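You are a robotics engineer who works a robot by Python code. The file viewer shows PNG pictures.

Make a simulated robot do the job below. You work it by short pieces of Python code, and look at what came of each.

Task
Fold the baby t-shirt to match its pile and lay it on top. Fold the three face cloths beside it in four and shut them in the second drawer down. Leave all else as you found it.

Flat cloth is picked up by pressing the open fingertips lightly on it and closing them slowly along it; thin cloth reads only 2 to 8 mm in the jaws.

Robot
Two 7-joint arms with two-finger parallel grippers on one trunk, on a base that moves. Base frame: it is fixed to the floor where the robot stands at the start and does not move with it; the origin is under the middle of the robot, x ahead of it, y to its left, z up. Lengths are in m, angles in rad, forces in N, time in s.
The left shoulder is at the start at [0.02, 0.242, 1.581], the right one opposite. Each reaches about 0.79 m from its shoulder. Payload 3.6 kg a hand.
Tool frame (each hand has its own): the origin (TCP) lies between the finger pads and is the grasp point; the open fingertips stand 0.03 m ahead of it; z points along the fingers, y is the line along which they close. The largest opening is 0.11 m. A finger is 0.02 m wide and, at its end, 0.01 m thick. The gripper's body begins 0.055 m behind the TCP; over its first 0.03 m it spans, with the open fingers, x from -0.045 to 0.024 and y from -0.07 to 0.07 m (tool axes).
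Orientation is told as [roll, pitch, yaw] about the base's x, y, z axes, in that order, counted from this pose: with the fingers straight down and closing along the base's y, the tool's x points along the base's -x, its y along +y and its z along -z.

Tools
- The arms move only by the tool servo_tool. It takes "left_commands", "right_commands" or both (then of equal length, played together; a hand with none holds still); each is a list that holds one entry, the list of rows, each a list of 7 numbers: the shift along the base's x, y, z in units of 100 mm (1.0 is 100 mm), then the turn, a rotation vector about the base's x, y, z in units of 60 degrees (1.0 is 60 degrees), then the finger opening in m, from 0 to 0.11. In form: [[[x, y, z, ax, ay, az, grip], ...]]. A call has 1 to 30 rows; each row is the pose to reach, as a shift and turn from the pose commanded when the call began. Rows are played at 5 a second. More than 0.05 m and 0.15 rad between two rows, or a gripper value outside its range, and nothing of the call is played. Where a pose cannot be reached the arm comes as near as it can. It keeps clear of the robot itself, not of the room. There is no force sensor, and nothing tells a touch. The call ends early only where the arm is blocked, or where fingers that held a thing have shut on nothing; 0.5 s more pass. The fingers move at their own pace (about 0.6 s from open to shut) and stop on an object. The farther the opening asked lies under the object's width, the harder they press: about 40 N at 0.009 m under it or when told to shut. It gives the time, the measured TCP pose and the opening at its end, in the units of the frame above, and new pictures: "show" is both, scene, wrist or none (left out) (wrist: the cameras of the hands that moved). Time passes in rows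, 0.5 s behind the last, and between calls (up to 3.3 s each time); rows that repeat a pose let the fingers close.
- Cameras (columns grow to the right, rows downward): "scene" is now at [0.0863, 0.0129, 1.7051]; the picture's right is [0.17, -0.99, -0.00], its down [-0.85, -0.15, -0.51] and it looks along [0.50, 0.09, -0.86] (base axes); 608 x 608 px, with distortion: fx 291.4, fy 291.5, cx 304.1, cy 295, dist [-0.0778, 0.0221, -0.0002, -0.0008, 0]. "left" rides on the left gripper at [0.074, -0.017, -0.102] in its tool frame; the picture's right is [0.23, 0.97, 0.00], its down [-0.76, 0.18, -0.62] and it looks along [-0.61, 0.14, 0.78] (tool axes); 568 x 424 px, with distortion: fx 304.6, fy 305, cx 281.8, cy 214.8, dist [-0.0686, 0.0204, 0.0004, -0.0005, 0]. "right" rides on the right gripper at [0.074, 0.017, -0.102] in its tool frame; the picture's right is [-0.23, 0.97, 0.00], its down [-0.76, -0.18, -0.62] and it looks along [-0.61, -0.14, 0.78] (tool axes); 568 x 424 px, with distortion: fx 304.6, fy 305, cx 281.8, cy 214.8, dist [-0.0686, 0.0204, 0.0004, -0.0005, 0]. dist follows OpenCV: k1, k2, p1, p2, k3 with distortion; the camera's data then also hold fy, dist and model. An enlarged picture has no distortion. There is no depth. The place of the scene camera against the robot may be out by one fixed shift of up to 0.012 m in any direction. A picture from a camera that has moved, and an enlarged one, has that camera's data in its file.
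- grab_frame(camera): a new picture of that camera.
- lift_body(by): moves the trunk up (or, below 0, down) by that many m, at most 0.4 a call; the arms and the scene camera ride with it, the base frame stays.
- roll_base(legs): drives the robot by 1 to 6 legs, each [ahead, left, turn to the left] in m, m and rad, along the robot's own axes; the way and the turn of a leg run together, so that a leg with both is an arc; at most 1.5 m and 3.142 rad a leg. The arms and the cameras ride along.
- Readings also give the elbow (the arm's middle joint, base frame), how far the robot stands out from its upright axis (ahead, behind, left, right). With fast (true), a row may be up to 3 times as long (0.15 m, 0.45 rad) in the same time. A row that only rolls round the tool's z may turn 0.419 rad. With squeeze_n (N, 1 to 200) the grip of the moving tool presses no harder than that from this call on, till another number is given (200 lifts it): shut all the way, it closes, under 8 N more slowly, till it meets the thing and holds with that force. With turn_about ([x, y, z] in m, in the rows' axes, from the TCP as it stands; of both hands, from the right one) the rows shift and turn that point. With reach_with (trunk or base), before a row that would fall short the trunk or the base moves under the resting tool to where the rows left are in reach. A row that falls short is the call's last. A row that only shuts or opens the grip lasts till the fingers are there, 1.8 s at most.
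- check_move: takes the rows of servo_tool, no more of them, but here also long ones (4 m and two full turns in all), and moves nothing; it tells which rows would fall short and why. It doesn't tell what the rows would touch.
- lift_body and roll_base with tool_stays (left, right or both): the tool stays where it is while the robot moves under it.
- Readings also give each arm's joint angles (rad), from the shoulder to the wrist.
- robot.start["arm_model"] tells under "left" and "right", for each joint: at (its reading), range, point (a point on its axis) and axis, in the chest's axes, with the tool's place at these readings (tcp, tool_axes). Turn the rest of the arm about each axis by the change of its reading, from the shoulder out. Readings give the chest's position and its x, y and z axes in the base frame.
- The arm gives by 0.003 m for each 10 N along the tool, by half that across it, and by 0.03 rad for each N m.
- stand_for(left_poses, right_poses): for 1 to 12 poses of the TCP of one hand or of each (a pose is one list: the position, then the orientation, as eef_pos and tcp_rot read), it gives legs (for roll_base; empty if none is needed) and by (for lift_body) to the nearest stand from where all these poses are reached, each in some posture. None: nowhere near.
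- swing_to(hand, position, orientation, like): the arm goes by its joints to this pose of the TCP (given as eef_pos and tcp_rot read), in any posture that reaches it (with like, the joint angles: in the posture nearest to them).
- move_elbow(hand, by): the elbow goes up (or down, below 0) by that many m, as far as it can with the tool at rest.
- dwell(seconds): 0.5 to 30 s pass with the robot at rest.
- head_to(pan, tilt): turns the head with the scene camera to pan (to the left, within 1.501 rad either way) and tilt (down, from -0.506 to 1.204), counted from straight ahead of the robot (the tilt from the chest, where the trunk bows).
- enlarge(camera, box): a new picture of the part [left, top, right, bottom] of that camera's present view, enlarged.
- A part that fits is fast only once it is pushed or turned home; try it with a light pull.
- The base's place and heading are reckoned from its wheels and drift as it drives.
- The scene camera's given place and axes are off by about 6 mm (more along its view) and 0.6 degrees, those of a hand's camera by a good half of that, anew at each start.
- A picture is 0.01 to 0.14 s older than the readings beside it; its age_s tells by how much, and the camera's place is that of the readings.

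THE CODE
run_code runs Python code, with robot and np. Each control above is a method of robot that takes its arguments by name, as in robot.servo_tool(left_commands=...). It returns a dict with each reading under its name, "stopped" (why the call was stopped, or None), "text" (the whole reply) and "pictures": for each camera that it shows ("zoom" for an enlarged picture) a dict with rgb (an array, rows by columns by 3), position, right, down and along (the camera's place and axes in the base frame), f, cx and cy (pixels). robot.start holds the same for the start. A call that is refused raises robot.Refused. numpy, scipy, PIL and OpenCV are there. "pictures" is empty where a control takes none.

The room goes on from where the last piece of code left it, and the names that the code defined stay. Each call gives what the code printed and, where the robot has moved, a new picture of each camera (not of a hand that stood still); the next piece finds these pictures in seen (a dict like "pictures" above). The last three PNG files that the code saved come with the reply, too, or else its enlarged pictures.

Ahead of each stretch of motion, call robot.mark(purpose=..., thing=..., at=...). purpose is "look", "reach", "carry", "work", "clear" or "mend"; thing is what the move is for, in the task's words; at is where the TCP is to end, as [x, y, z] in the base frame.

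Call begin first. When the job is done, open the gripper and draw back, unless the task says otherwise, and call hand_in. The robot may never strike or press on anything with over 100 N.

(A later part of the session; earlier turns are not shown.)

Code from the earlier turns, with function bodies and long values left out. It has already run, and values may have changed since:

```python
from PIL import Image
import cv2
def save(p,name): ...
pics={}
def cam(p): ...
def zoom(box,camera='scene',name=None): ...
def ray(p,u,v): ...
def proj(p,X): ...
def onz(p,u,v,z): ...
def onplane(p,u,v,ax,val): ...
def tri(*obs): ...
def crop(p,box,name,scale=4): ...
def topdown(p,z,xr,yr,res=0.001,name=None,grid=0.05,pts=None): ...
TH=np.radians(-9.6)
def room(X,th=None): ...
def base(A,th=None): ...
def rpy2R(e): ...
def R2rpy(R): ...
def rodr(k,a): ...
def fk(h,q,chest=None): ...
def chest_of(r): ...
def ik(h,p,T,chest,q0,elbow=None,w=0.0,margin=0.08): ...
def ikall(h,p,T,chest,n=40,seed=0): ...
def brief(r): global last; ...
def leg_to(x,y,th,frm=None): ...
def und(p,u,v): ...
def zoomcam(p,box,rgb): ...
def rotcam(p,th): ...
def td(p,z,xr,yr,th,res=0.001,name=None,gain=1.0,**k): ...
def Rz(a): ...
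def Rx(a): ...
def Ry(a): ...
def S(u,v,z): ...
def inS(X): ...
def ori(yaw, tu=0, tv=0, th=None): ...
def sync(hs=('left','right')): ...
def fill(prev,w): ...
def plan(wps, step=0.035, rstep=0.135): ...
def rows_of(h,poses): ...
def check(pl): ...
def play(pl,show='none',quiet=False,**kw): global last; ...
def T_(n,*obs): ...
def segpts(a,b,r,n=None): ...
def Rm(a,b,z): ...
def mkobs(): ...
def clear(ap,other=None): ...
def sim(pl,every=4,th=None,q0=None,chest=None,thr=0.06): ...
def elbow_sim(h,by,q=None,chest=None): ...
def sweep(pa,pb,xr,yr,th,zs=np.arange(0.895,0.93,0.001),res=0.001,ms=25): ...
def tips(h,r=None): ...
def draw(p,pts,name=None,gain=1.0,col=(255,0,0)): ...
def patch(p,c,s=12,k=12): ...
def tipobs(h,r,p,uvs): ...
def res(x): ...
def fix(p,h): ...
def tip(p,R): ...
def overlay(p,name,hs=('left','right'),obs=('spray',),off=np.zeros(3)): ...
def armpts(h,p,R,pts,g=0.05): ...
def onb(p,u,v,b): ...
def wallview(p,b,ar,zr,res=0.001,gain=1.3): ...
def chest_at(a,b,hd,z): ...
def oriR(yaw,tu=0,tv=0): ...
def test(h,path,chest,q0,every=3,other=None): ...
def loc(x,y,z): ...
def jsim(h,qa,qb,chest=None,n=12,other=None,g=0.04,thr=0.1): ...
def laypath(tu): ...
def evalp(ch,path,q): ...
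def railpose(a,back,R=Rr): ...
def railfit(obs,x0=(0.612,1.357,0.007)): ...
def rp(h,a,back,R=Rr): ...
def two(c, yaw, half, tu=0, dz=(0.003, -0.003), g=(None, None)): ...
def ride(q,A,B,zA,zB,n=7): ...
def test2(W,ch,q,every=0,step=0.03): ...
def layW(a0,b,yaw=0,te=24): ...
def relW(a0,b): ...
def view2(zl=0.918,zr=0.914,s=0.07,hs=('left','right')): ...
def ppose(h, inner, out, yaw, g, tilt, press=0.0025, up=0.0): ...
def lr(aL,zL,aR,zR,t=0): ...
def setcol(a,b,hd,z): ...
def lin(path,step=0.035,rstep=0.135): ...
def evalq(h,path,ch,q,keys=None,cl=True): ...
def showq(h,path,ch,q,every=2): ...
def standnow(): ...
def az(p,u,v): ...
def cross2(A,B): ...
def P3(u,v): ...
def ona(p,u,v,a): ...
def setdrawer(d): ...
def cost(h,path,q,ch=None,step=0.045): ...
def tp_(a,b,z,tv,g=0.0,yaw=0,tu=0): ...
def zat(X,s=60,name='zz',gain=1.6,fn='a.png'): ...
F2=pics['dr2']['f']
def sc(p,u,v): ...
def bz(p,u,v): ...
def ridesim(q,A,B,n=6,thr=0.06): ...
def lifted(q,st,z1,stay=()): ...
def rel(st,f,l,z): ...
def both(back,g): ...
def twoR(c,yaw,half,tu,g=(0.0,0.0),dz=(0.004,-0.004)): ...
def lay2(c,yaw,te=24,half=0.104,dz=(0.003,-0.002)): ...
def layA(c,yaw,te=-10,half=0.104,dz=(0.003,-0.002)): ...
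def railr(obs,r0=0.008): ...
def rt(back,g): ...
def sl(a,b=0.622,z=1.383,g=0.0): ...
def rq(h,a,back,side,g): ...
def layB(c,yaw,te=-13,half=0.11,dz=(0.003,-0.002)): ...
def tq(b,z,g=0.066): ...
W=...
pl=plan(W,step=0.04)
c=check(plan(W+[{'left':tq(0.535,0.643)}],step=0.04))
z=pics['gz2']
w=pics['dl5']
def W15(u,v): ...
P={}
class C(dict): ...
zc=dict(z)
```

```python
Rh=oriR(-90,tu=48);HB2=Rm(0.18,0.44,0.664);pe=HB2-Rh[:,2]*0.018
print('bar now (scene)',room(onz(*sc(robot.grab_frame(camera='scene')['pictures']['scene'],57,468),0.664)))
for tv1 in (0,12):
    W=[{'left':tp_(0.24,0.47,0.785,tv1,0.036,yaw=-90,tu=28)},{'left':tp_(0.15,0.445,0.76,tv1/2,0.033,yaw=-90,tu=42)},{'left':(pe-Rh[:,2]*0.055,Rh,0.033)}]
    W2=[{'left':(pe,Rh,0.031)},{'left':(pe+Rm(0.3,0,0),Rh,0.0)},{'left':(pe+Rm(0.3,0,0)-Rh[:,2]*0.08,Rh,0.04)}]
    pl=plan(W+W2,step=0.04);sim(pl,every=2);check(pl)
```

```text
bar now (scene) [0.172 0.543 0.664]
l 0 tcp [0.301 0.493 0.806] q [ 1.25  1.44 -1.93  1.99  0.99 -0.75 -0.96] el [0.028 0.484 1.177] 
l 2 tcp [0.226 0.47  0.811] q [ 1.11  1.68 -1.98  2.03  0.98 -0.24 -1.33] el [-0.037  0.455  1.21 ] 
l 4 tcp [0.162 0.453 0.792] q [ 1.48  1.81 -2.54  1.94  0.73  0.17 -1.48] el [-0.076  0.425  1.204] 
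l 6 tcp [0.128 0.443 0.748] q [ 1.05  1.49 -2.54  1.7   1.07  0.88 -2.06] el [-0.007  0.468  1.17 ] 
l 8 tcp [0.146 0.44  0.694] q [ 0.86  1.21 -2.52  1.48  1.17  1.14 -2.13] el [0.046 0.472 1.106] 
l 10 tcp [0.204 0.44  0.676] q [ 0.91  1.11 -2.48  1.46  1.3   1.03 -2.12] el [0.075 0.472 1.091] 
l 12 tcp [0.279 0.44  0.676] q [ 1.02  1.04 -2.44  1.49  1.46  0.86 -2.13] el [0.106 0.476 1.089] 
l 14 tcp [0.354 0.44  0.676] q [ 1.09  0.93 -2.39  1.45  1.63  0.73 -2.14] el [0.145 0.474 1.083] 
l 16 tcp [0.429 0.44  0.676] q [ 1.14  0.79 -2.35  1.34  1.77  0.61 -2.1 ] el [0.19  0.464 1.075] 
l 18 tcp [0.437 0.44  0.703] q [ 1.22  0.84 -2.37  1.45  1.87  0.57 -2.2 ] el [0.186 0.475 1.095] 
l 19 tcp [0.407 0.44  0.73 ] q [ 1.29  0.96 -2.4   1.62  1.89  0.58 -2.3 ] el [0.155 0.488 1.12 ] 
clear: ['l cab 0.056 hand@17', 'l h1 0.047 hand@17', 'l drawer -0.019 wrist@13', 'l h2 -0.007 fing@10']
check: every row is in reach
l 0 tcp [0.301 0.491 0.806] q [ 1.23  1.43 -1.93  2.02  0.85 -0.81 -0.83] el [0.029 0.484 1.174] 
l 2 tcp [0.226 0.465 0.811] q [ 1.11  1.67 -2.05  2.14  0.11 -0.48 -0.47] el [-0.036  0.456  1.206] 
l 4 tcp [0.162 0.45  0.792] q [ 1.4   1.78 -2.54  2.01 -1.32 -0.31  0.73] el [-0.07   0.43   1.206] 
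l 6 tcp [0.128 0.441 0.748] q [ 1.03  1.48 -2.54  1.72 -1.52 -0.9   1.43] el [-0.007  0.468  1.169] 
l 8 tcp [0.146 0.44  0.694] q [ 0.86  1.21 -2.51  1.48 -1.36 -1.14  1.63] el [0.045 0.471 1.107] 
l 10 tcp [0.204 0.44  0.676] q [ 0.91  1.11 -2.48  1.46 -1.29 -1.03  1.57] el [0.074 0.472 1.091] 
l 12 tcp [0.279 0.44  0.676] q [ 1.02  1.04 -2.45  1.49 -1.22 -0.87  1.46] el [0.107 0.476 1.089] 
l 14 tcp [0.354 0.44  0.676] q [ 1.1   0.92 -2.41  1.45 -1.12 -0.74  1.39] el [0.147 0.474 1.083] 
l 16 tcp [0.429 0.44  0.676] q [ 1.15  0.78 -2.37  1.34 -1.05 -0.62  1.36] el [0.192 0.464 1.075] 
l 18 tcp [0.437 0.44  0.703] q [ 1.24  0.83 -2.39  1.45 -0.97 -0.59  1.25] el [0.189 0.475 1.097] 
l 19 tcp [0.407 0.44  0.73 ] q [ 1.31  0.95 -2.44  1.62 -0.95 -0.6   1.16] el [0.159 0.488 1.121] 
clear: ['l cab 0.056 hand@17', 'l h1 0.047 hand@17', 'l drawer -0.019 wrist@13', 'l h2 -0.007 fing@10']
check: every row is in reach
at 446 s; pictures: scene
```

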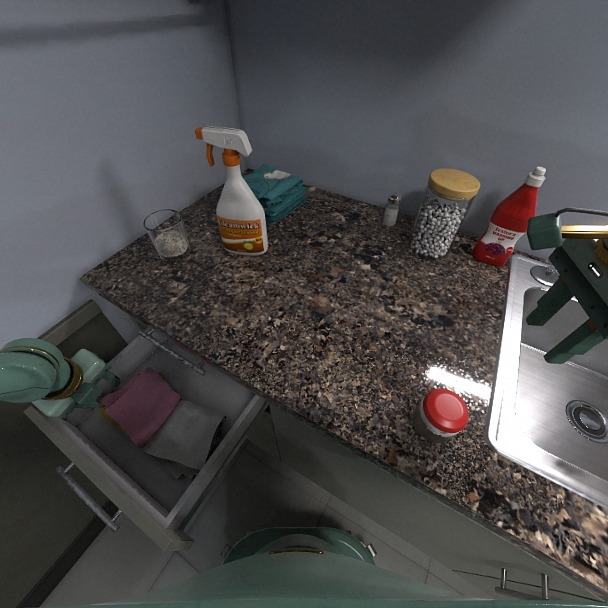

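```python
Rh1=oriR(-90,tu=36);HB2=Rm(0.177,0.44,0.664);pe=HB2-Rh1[:,2]*0.018
W=[{'left':tp_(0.25,0.47,0.78,0,0.036,yaw=-90,tu=18)},{'left':tp_(0.165,0.445,0.762,0,0.033,yaw=-90,tu=28)},{'left':(pe-Rh1[:,2]*0.055,Rh1,0.033)}]
pf=Rm(0.48,0.44,0.664)-Rh[:,2]*0.018
W2=[{'left':(pe,Rh1,0.031)},{'left':(pe+Rm(0.15,0,0),oriR(-90,tu=44),0.0)},{'left':(pf,Rh,0.0)},{'left':(pf-Rh[:,2]*0.08,Rh,0.04)}]
sim(plan(W,step=0.04),every=2);c=check(plan(W+W2,step=0.04));sim(plan(W+W2,step=0.04),every=5)
if 'every row' in c['text']:
    robot.mark(purpose='reach',thing='second drawer handle',at=[float(x) for x in pe])
    r=play(plan(W,step=0.04))
    w=fix(robot.grab_frame(camera='left')['pictures']['left'],'left')
    im=np.clip(w['rgb']*2.2,0,255).astype(np.uint8)
    for b in np.arange(0.34,0.55,0.02):
        u,v=proj(w,Rm(0.177,b,0.664))[0];cv2.circle(im,(int(u),int(v)),2,(255,0,0),-1)
    Image.fromarray(cv2.resize(im,None,fx=1.5,fy=1.5)).save('w.png')
    z=zat(Rm(0.33,0.44,0.66),s=110,gain=2.0,name='fin1')
```

```text
l 0 tcp [0.306 0.493 0.805] q [ 1.28  1.4  -1.93  1.97  1.07 -0.84 -0.96] el [0.039 0.487 1.173] 
l 2 tcp [0.241 0.47  0.808] q [ 1.23  1.61 -1.98  2.05  1.17 -0.58 -1.26] el [-0.019  0.465  1.198] 
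l 4 tcp [0.181 0.453 0.795] q [ 1.2   1.73 -2.17  2.05  0.79 -0.22 -1.22] el [-0.052  0.445  1.213] 
l 6 tcp [0.142 0.443 0.756] q [ 1.3   1.64 -2.54  1.88  1.41  0.29 -2.15] el [-0.038  0.454  1.195] 
l 7 tcp [0.134 0.44  0.723] q [ 1.09  1.44 -2.54  1.73  1.31  0.65 -2.13] el [0.005 0.473 1.164] 
clear: ['l drawer 0.036 fing@2', 'l h2 0.043 fing@7']
check: every row is in reach
l 0 tcp [0.306 0.493 0.805] q [ 1.28  1.4  -1.93  1.97  1.07 -0.84 -0.96] el [0.039 0.487 1.173] 
l 5 tcp [0.151 0.445 0.788] q [ 1.36  1.8  -2.4   2.02  0.58 -0.07 -1.19] el [-0.073  0.428  1.212] 
l 10 tcp [0.204 0.44  0.679] q [ 1.03  1.18 -2.48  1.59  1.5   0.72 -2.18] el [0.068 0.48  1.114] 
l 15 tcp [0.392 0.44  0.677] q [ 1.12  0.88 -2.35  1.43  1.77  0.6  -2.17] el [0.164 0.472 1.082] 
l 19 tcp [0.407 0.44  0.73 ] q [ 1.27  0.98 -2.37  1.62  1.9   0.56 -2.31] el [0.15  0.488 1.117] 
clear: ['l cab 0.056 hand@17', 'l h1 0.047 hand@17', 'l drawer -0.020 hand@13', 'l h2 -0.003 fing@10']
left t 450.4 at [0.134 0.44  0.723] err mm [-0.1  0.1  0. ] rot [ 0.002 -0.     0.   ] w 0.0329 q [-0.1   1.49 -1.23  1.72 -1.69 -0.5   1.35] el [-0.026  0.456  1.162]
at 450 s; pictures: scene, left, w.png, a.png
```

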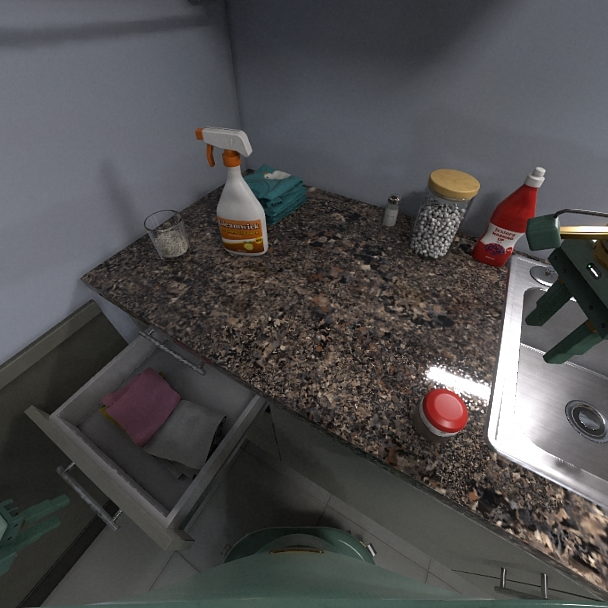

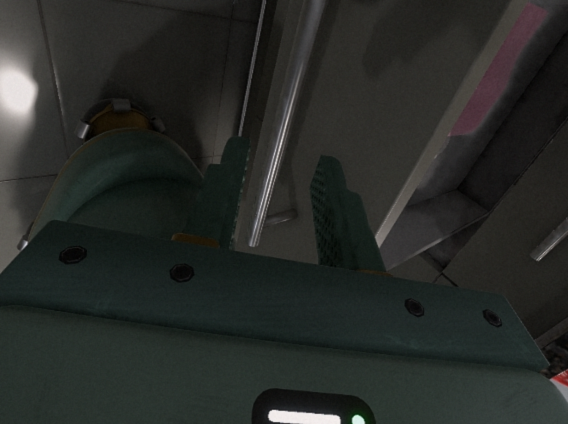

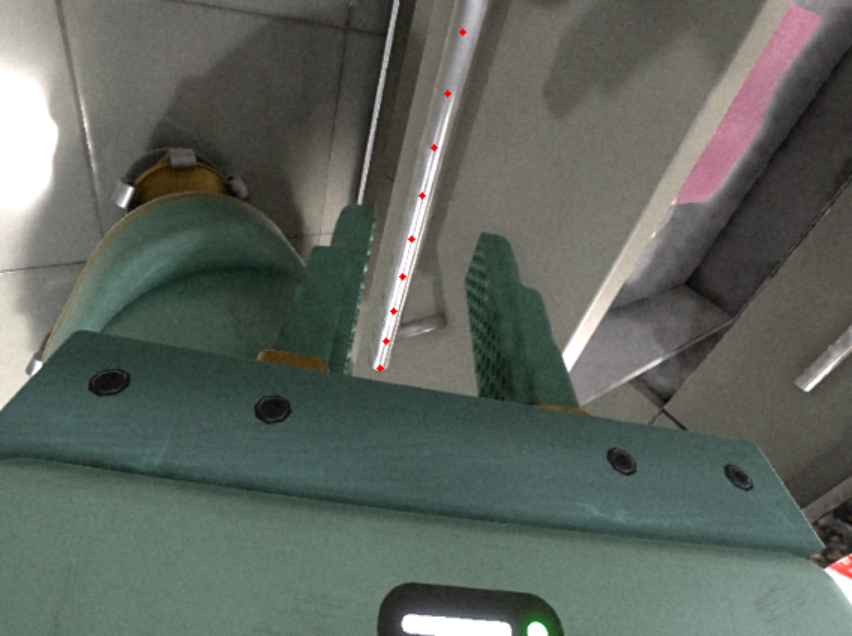

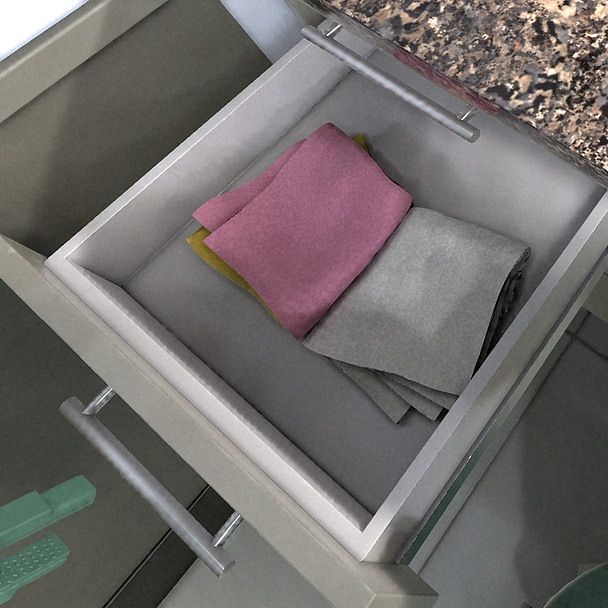

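```python
print('top bar end',room(onz(w,803/1.5,385/1.5,0.81)),'earlier',room(onz(fix(pics['h_l'],'left') if False else pics['h_l'],540,265,0.81)))
pf=Rm(0.4785,0.44,0.664)-Rh[:,2]*0.018
Wa=[{'left':(pe-Rh1[:,2]*0.025,Rh1,0.029)},{'left':(pe,Rh1,0.029),'n':2},{'left':(pe,Rh1,0.0),'n':2}]
Rh2=oriR(-90,tu=44)
Wb=[{'left':(Rm(0.197,0.44,0.664)-Rh1[:,2]*0.018,Rh1,0.0),'n':2},{'left':(Rm(0.33,0.44,0.664)-Rh2[:,2]*0.018,Rh2,0.0),'step':0.024},{'left':(pf-Rm(0.024,0,0),Rh,0.0),'step':0.024},{'left':(pf,Rh,0.0),'n':3}]
c=check(plan(Wa+Wb));sim(plan(Wa+Wb),every=4)
if 'every row' in c['text']:
    r=play(plan(Wa,step=0.03),squeeze_n=25)
    if 0.009<r['left_gripper_width']<0.014:
        robot.mark(purpose='work',thing='second drawer',at=[float(x) for x in pf])
        r=play(plan(Wb))
```

```text
top bar end [0.542 0.31  0.81 ] earlier [0.477 0.451 0.81 ]
check: every row is in reach
l 0 tcp [0.152 0.44  0.699] q [-0.06  1.39 -1.21  1.65 -1.73 -0.42  1.34] el [-0.025  0.449  1.134] 
l 4 tcp [0.166 0.44  0.679] q [-0.01  1.32 -1.21  1.58 -1.79 -0.37  1.36] el [-0.021  0.443  1.112] 
l 8 tcp [0.23  0.44  0.678] q [ 0.06  1.24 -1.14  1.58 -1.73 -0.23  1.21] el [-0.009  0.44   1.089] 
l 12 tcp [0.318 0.44  0.677] q [ 0.18  1.09 -1.08  1.51 -1.73 -0.12  1.12] el [0.019 0.431 1.05 ] 
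l 16 tcp [0.4   0.44  0.676] q [ 0.22  0.88 -0.89  1.4  -1.82  0.1   0.98] el [0.052 0.406 1.004] 
l 20 tcp [0.457 0.44  0.676] q [ 0.35  0.76 -0.9   1.28 -1.86  0.16  0.96] el [0.095 0.398 0.985] 
l 21 tcp [0.465 0.44  0.676] q [ 0.37  0.74 -0.9   1.26 -1.87  0.18  0.96] el [0.101 0.397 0.983] 
clear: ['l cab 0.058 hand@21', 'l h1 0.048 hand@21', 'l drawer -0.020 hand@12', 'l h2 -0.007 fing@4']
left t 452.7 at [0.166 0.44  0.678] err mm [-0.1  0.2 -0.3] rot [ 0.005  0.002 -0.009] w 0.0117 q [-0.01  1.32 -1.22  1.58 -1.79 -0.37  1.34] el [-0.021  0.444  1.112]
left t 456.5 at [0.463 0.44  0.676] err mm [-1.9  0.2  0.4] rot [ 0.006  0.005 -0.013] w 0.0118 q [ 0.33  0.72 -0.82  1.27 -1.88  0.23  0.88] el [0.096 0.391 0.977]
at 457 s; pictures: scene, left
```

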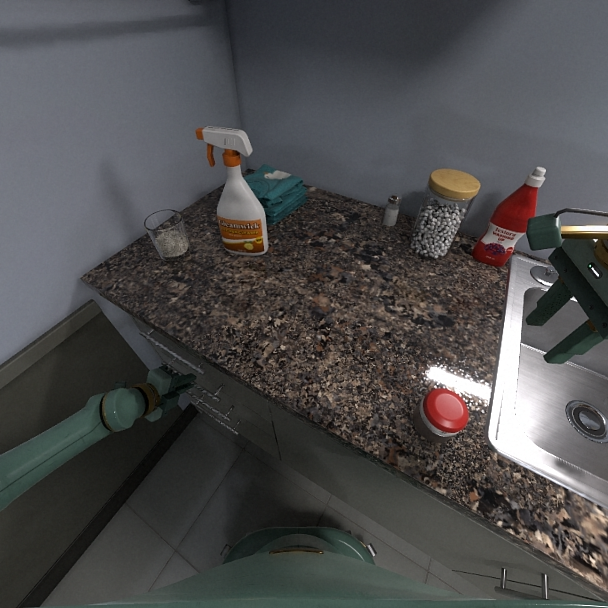

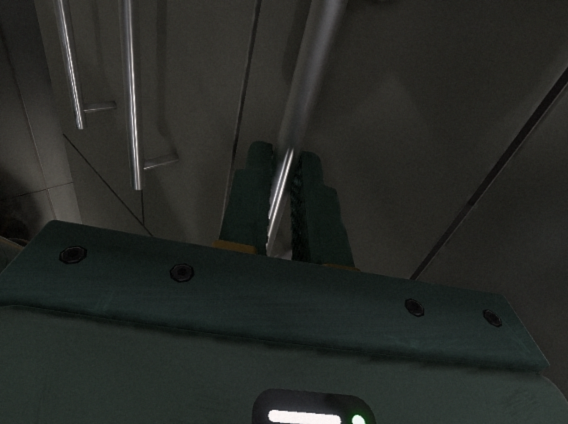

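```python
r=play(plan([{'left':(pf+Rm(0.0025,0,0),Rh,0.0),'n':1}]))
a_end=room(r['left_eef_pos'])[0];print(a_end)
pb=Rm(0.33,0.43,0.80)
robot.mark(purpose='clear',thing='second drawer handle',at=[float(x) for x in pb])
p1=pf-Rm(0.0015,0,0)
pl=plan([{'left':(p1,Rh,0.03),'n':2},{'left':(p1-Rh[:,2]*0.04,Rh,0.03),'n':2},{'left':(pb,oriR(-90,tu=45),0.05)}],step=0.04);sim(pl,every=0);c=check(pl)
if 'every row' in c['text']:
    r=play(pl,squeeze_n=200)
    p=zoom((110,300,290,480),name='dr9');Image.fromarray(np.clip(p['rgb']*1.8,0,255).astype(np.uint8)).save('a.png')
    w=robot.grab_frame(camera='left')['pictures']['left'];Image.fromarray(cv2.resize(np.clip(w['rgb']*2.2,0,255).astype(np.uint8),None,fx=1.5,fy=1.5)).save('w.png')
    p=zoom((130,110,330,270));Image.fromarray(np.clip(p['rgb']*1.3,0,255).astype(np.uint8)).save('b.png')
```

```text
left t 457.0 at [0.463 0.44  0.676] err mm [-4.4  0.2  0.5] rot [ 0.005  0.005 -0.011] w 0.0118 q [ 0.33  0.72 -0.82  1.26 -1.89  0.23  0.89] el [0.096 0.391 0.977]
0.4633
l 7 tcp [0.33 0.43 0.8 ] q [-0.42  1.13 -0.2   1.99 -2.39  0.37  1.46] el [-0.052  0.407  1.082] 
clear: ['l cab 0.055 fing@2', 'l h1 0.047 hand@0', 'l drawer 0.056 hand@5']
check: every row is in reach
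left t 459.0 at [0.331 0.43  0.801] err mm [0.7 0.5 0.6] rot [0.    0.    0.003] w 0.0498 q [-0.44  1.12 -0.18  2.   -2.4   0.37  1.47] el [-0.052  0.407  1.082]
at 459 s; pictures: scene, left, a.png, w.png, b.png
```

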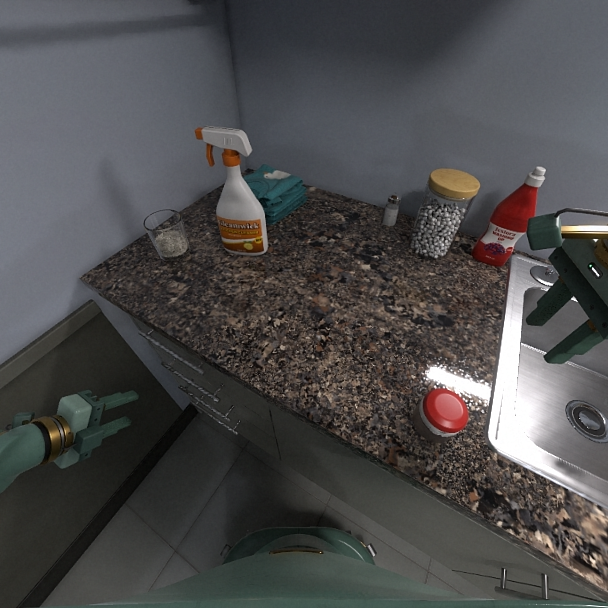

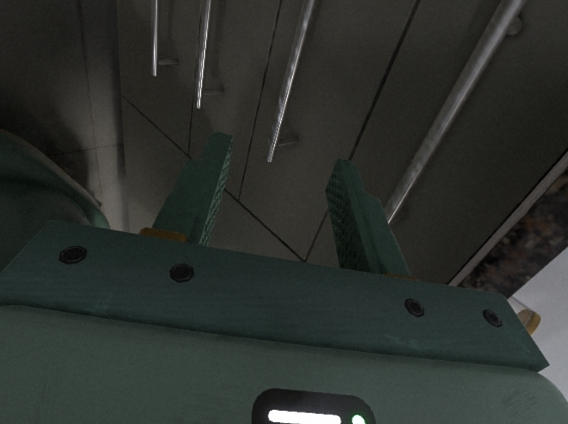

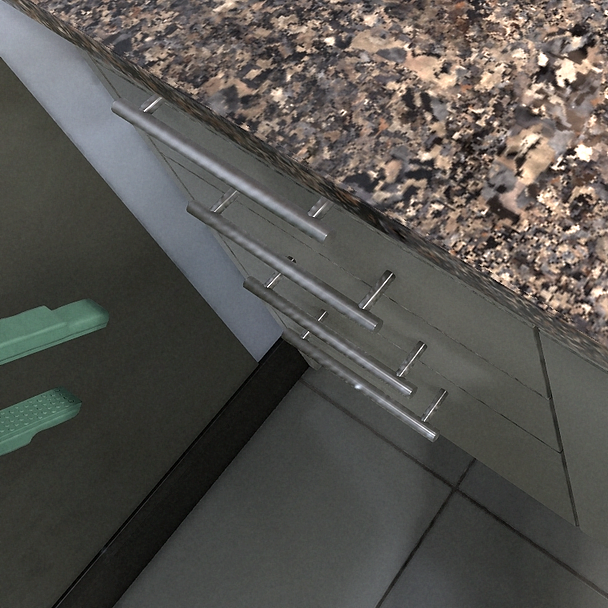

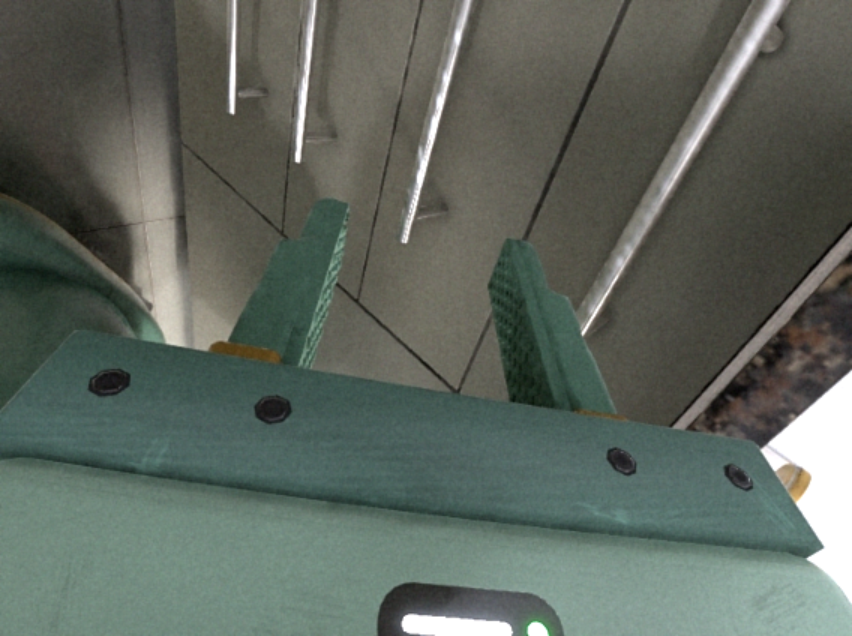

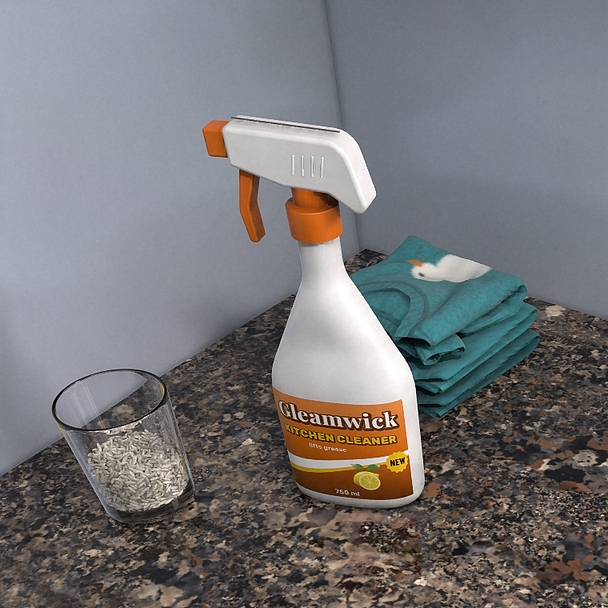

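Request:
hand_in()

```text
Handed in.
```

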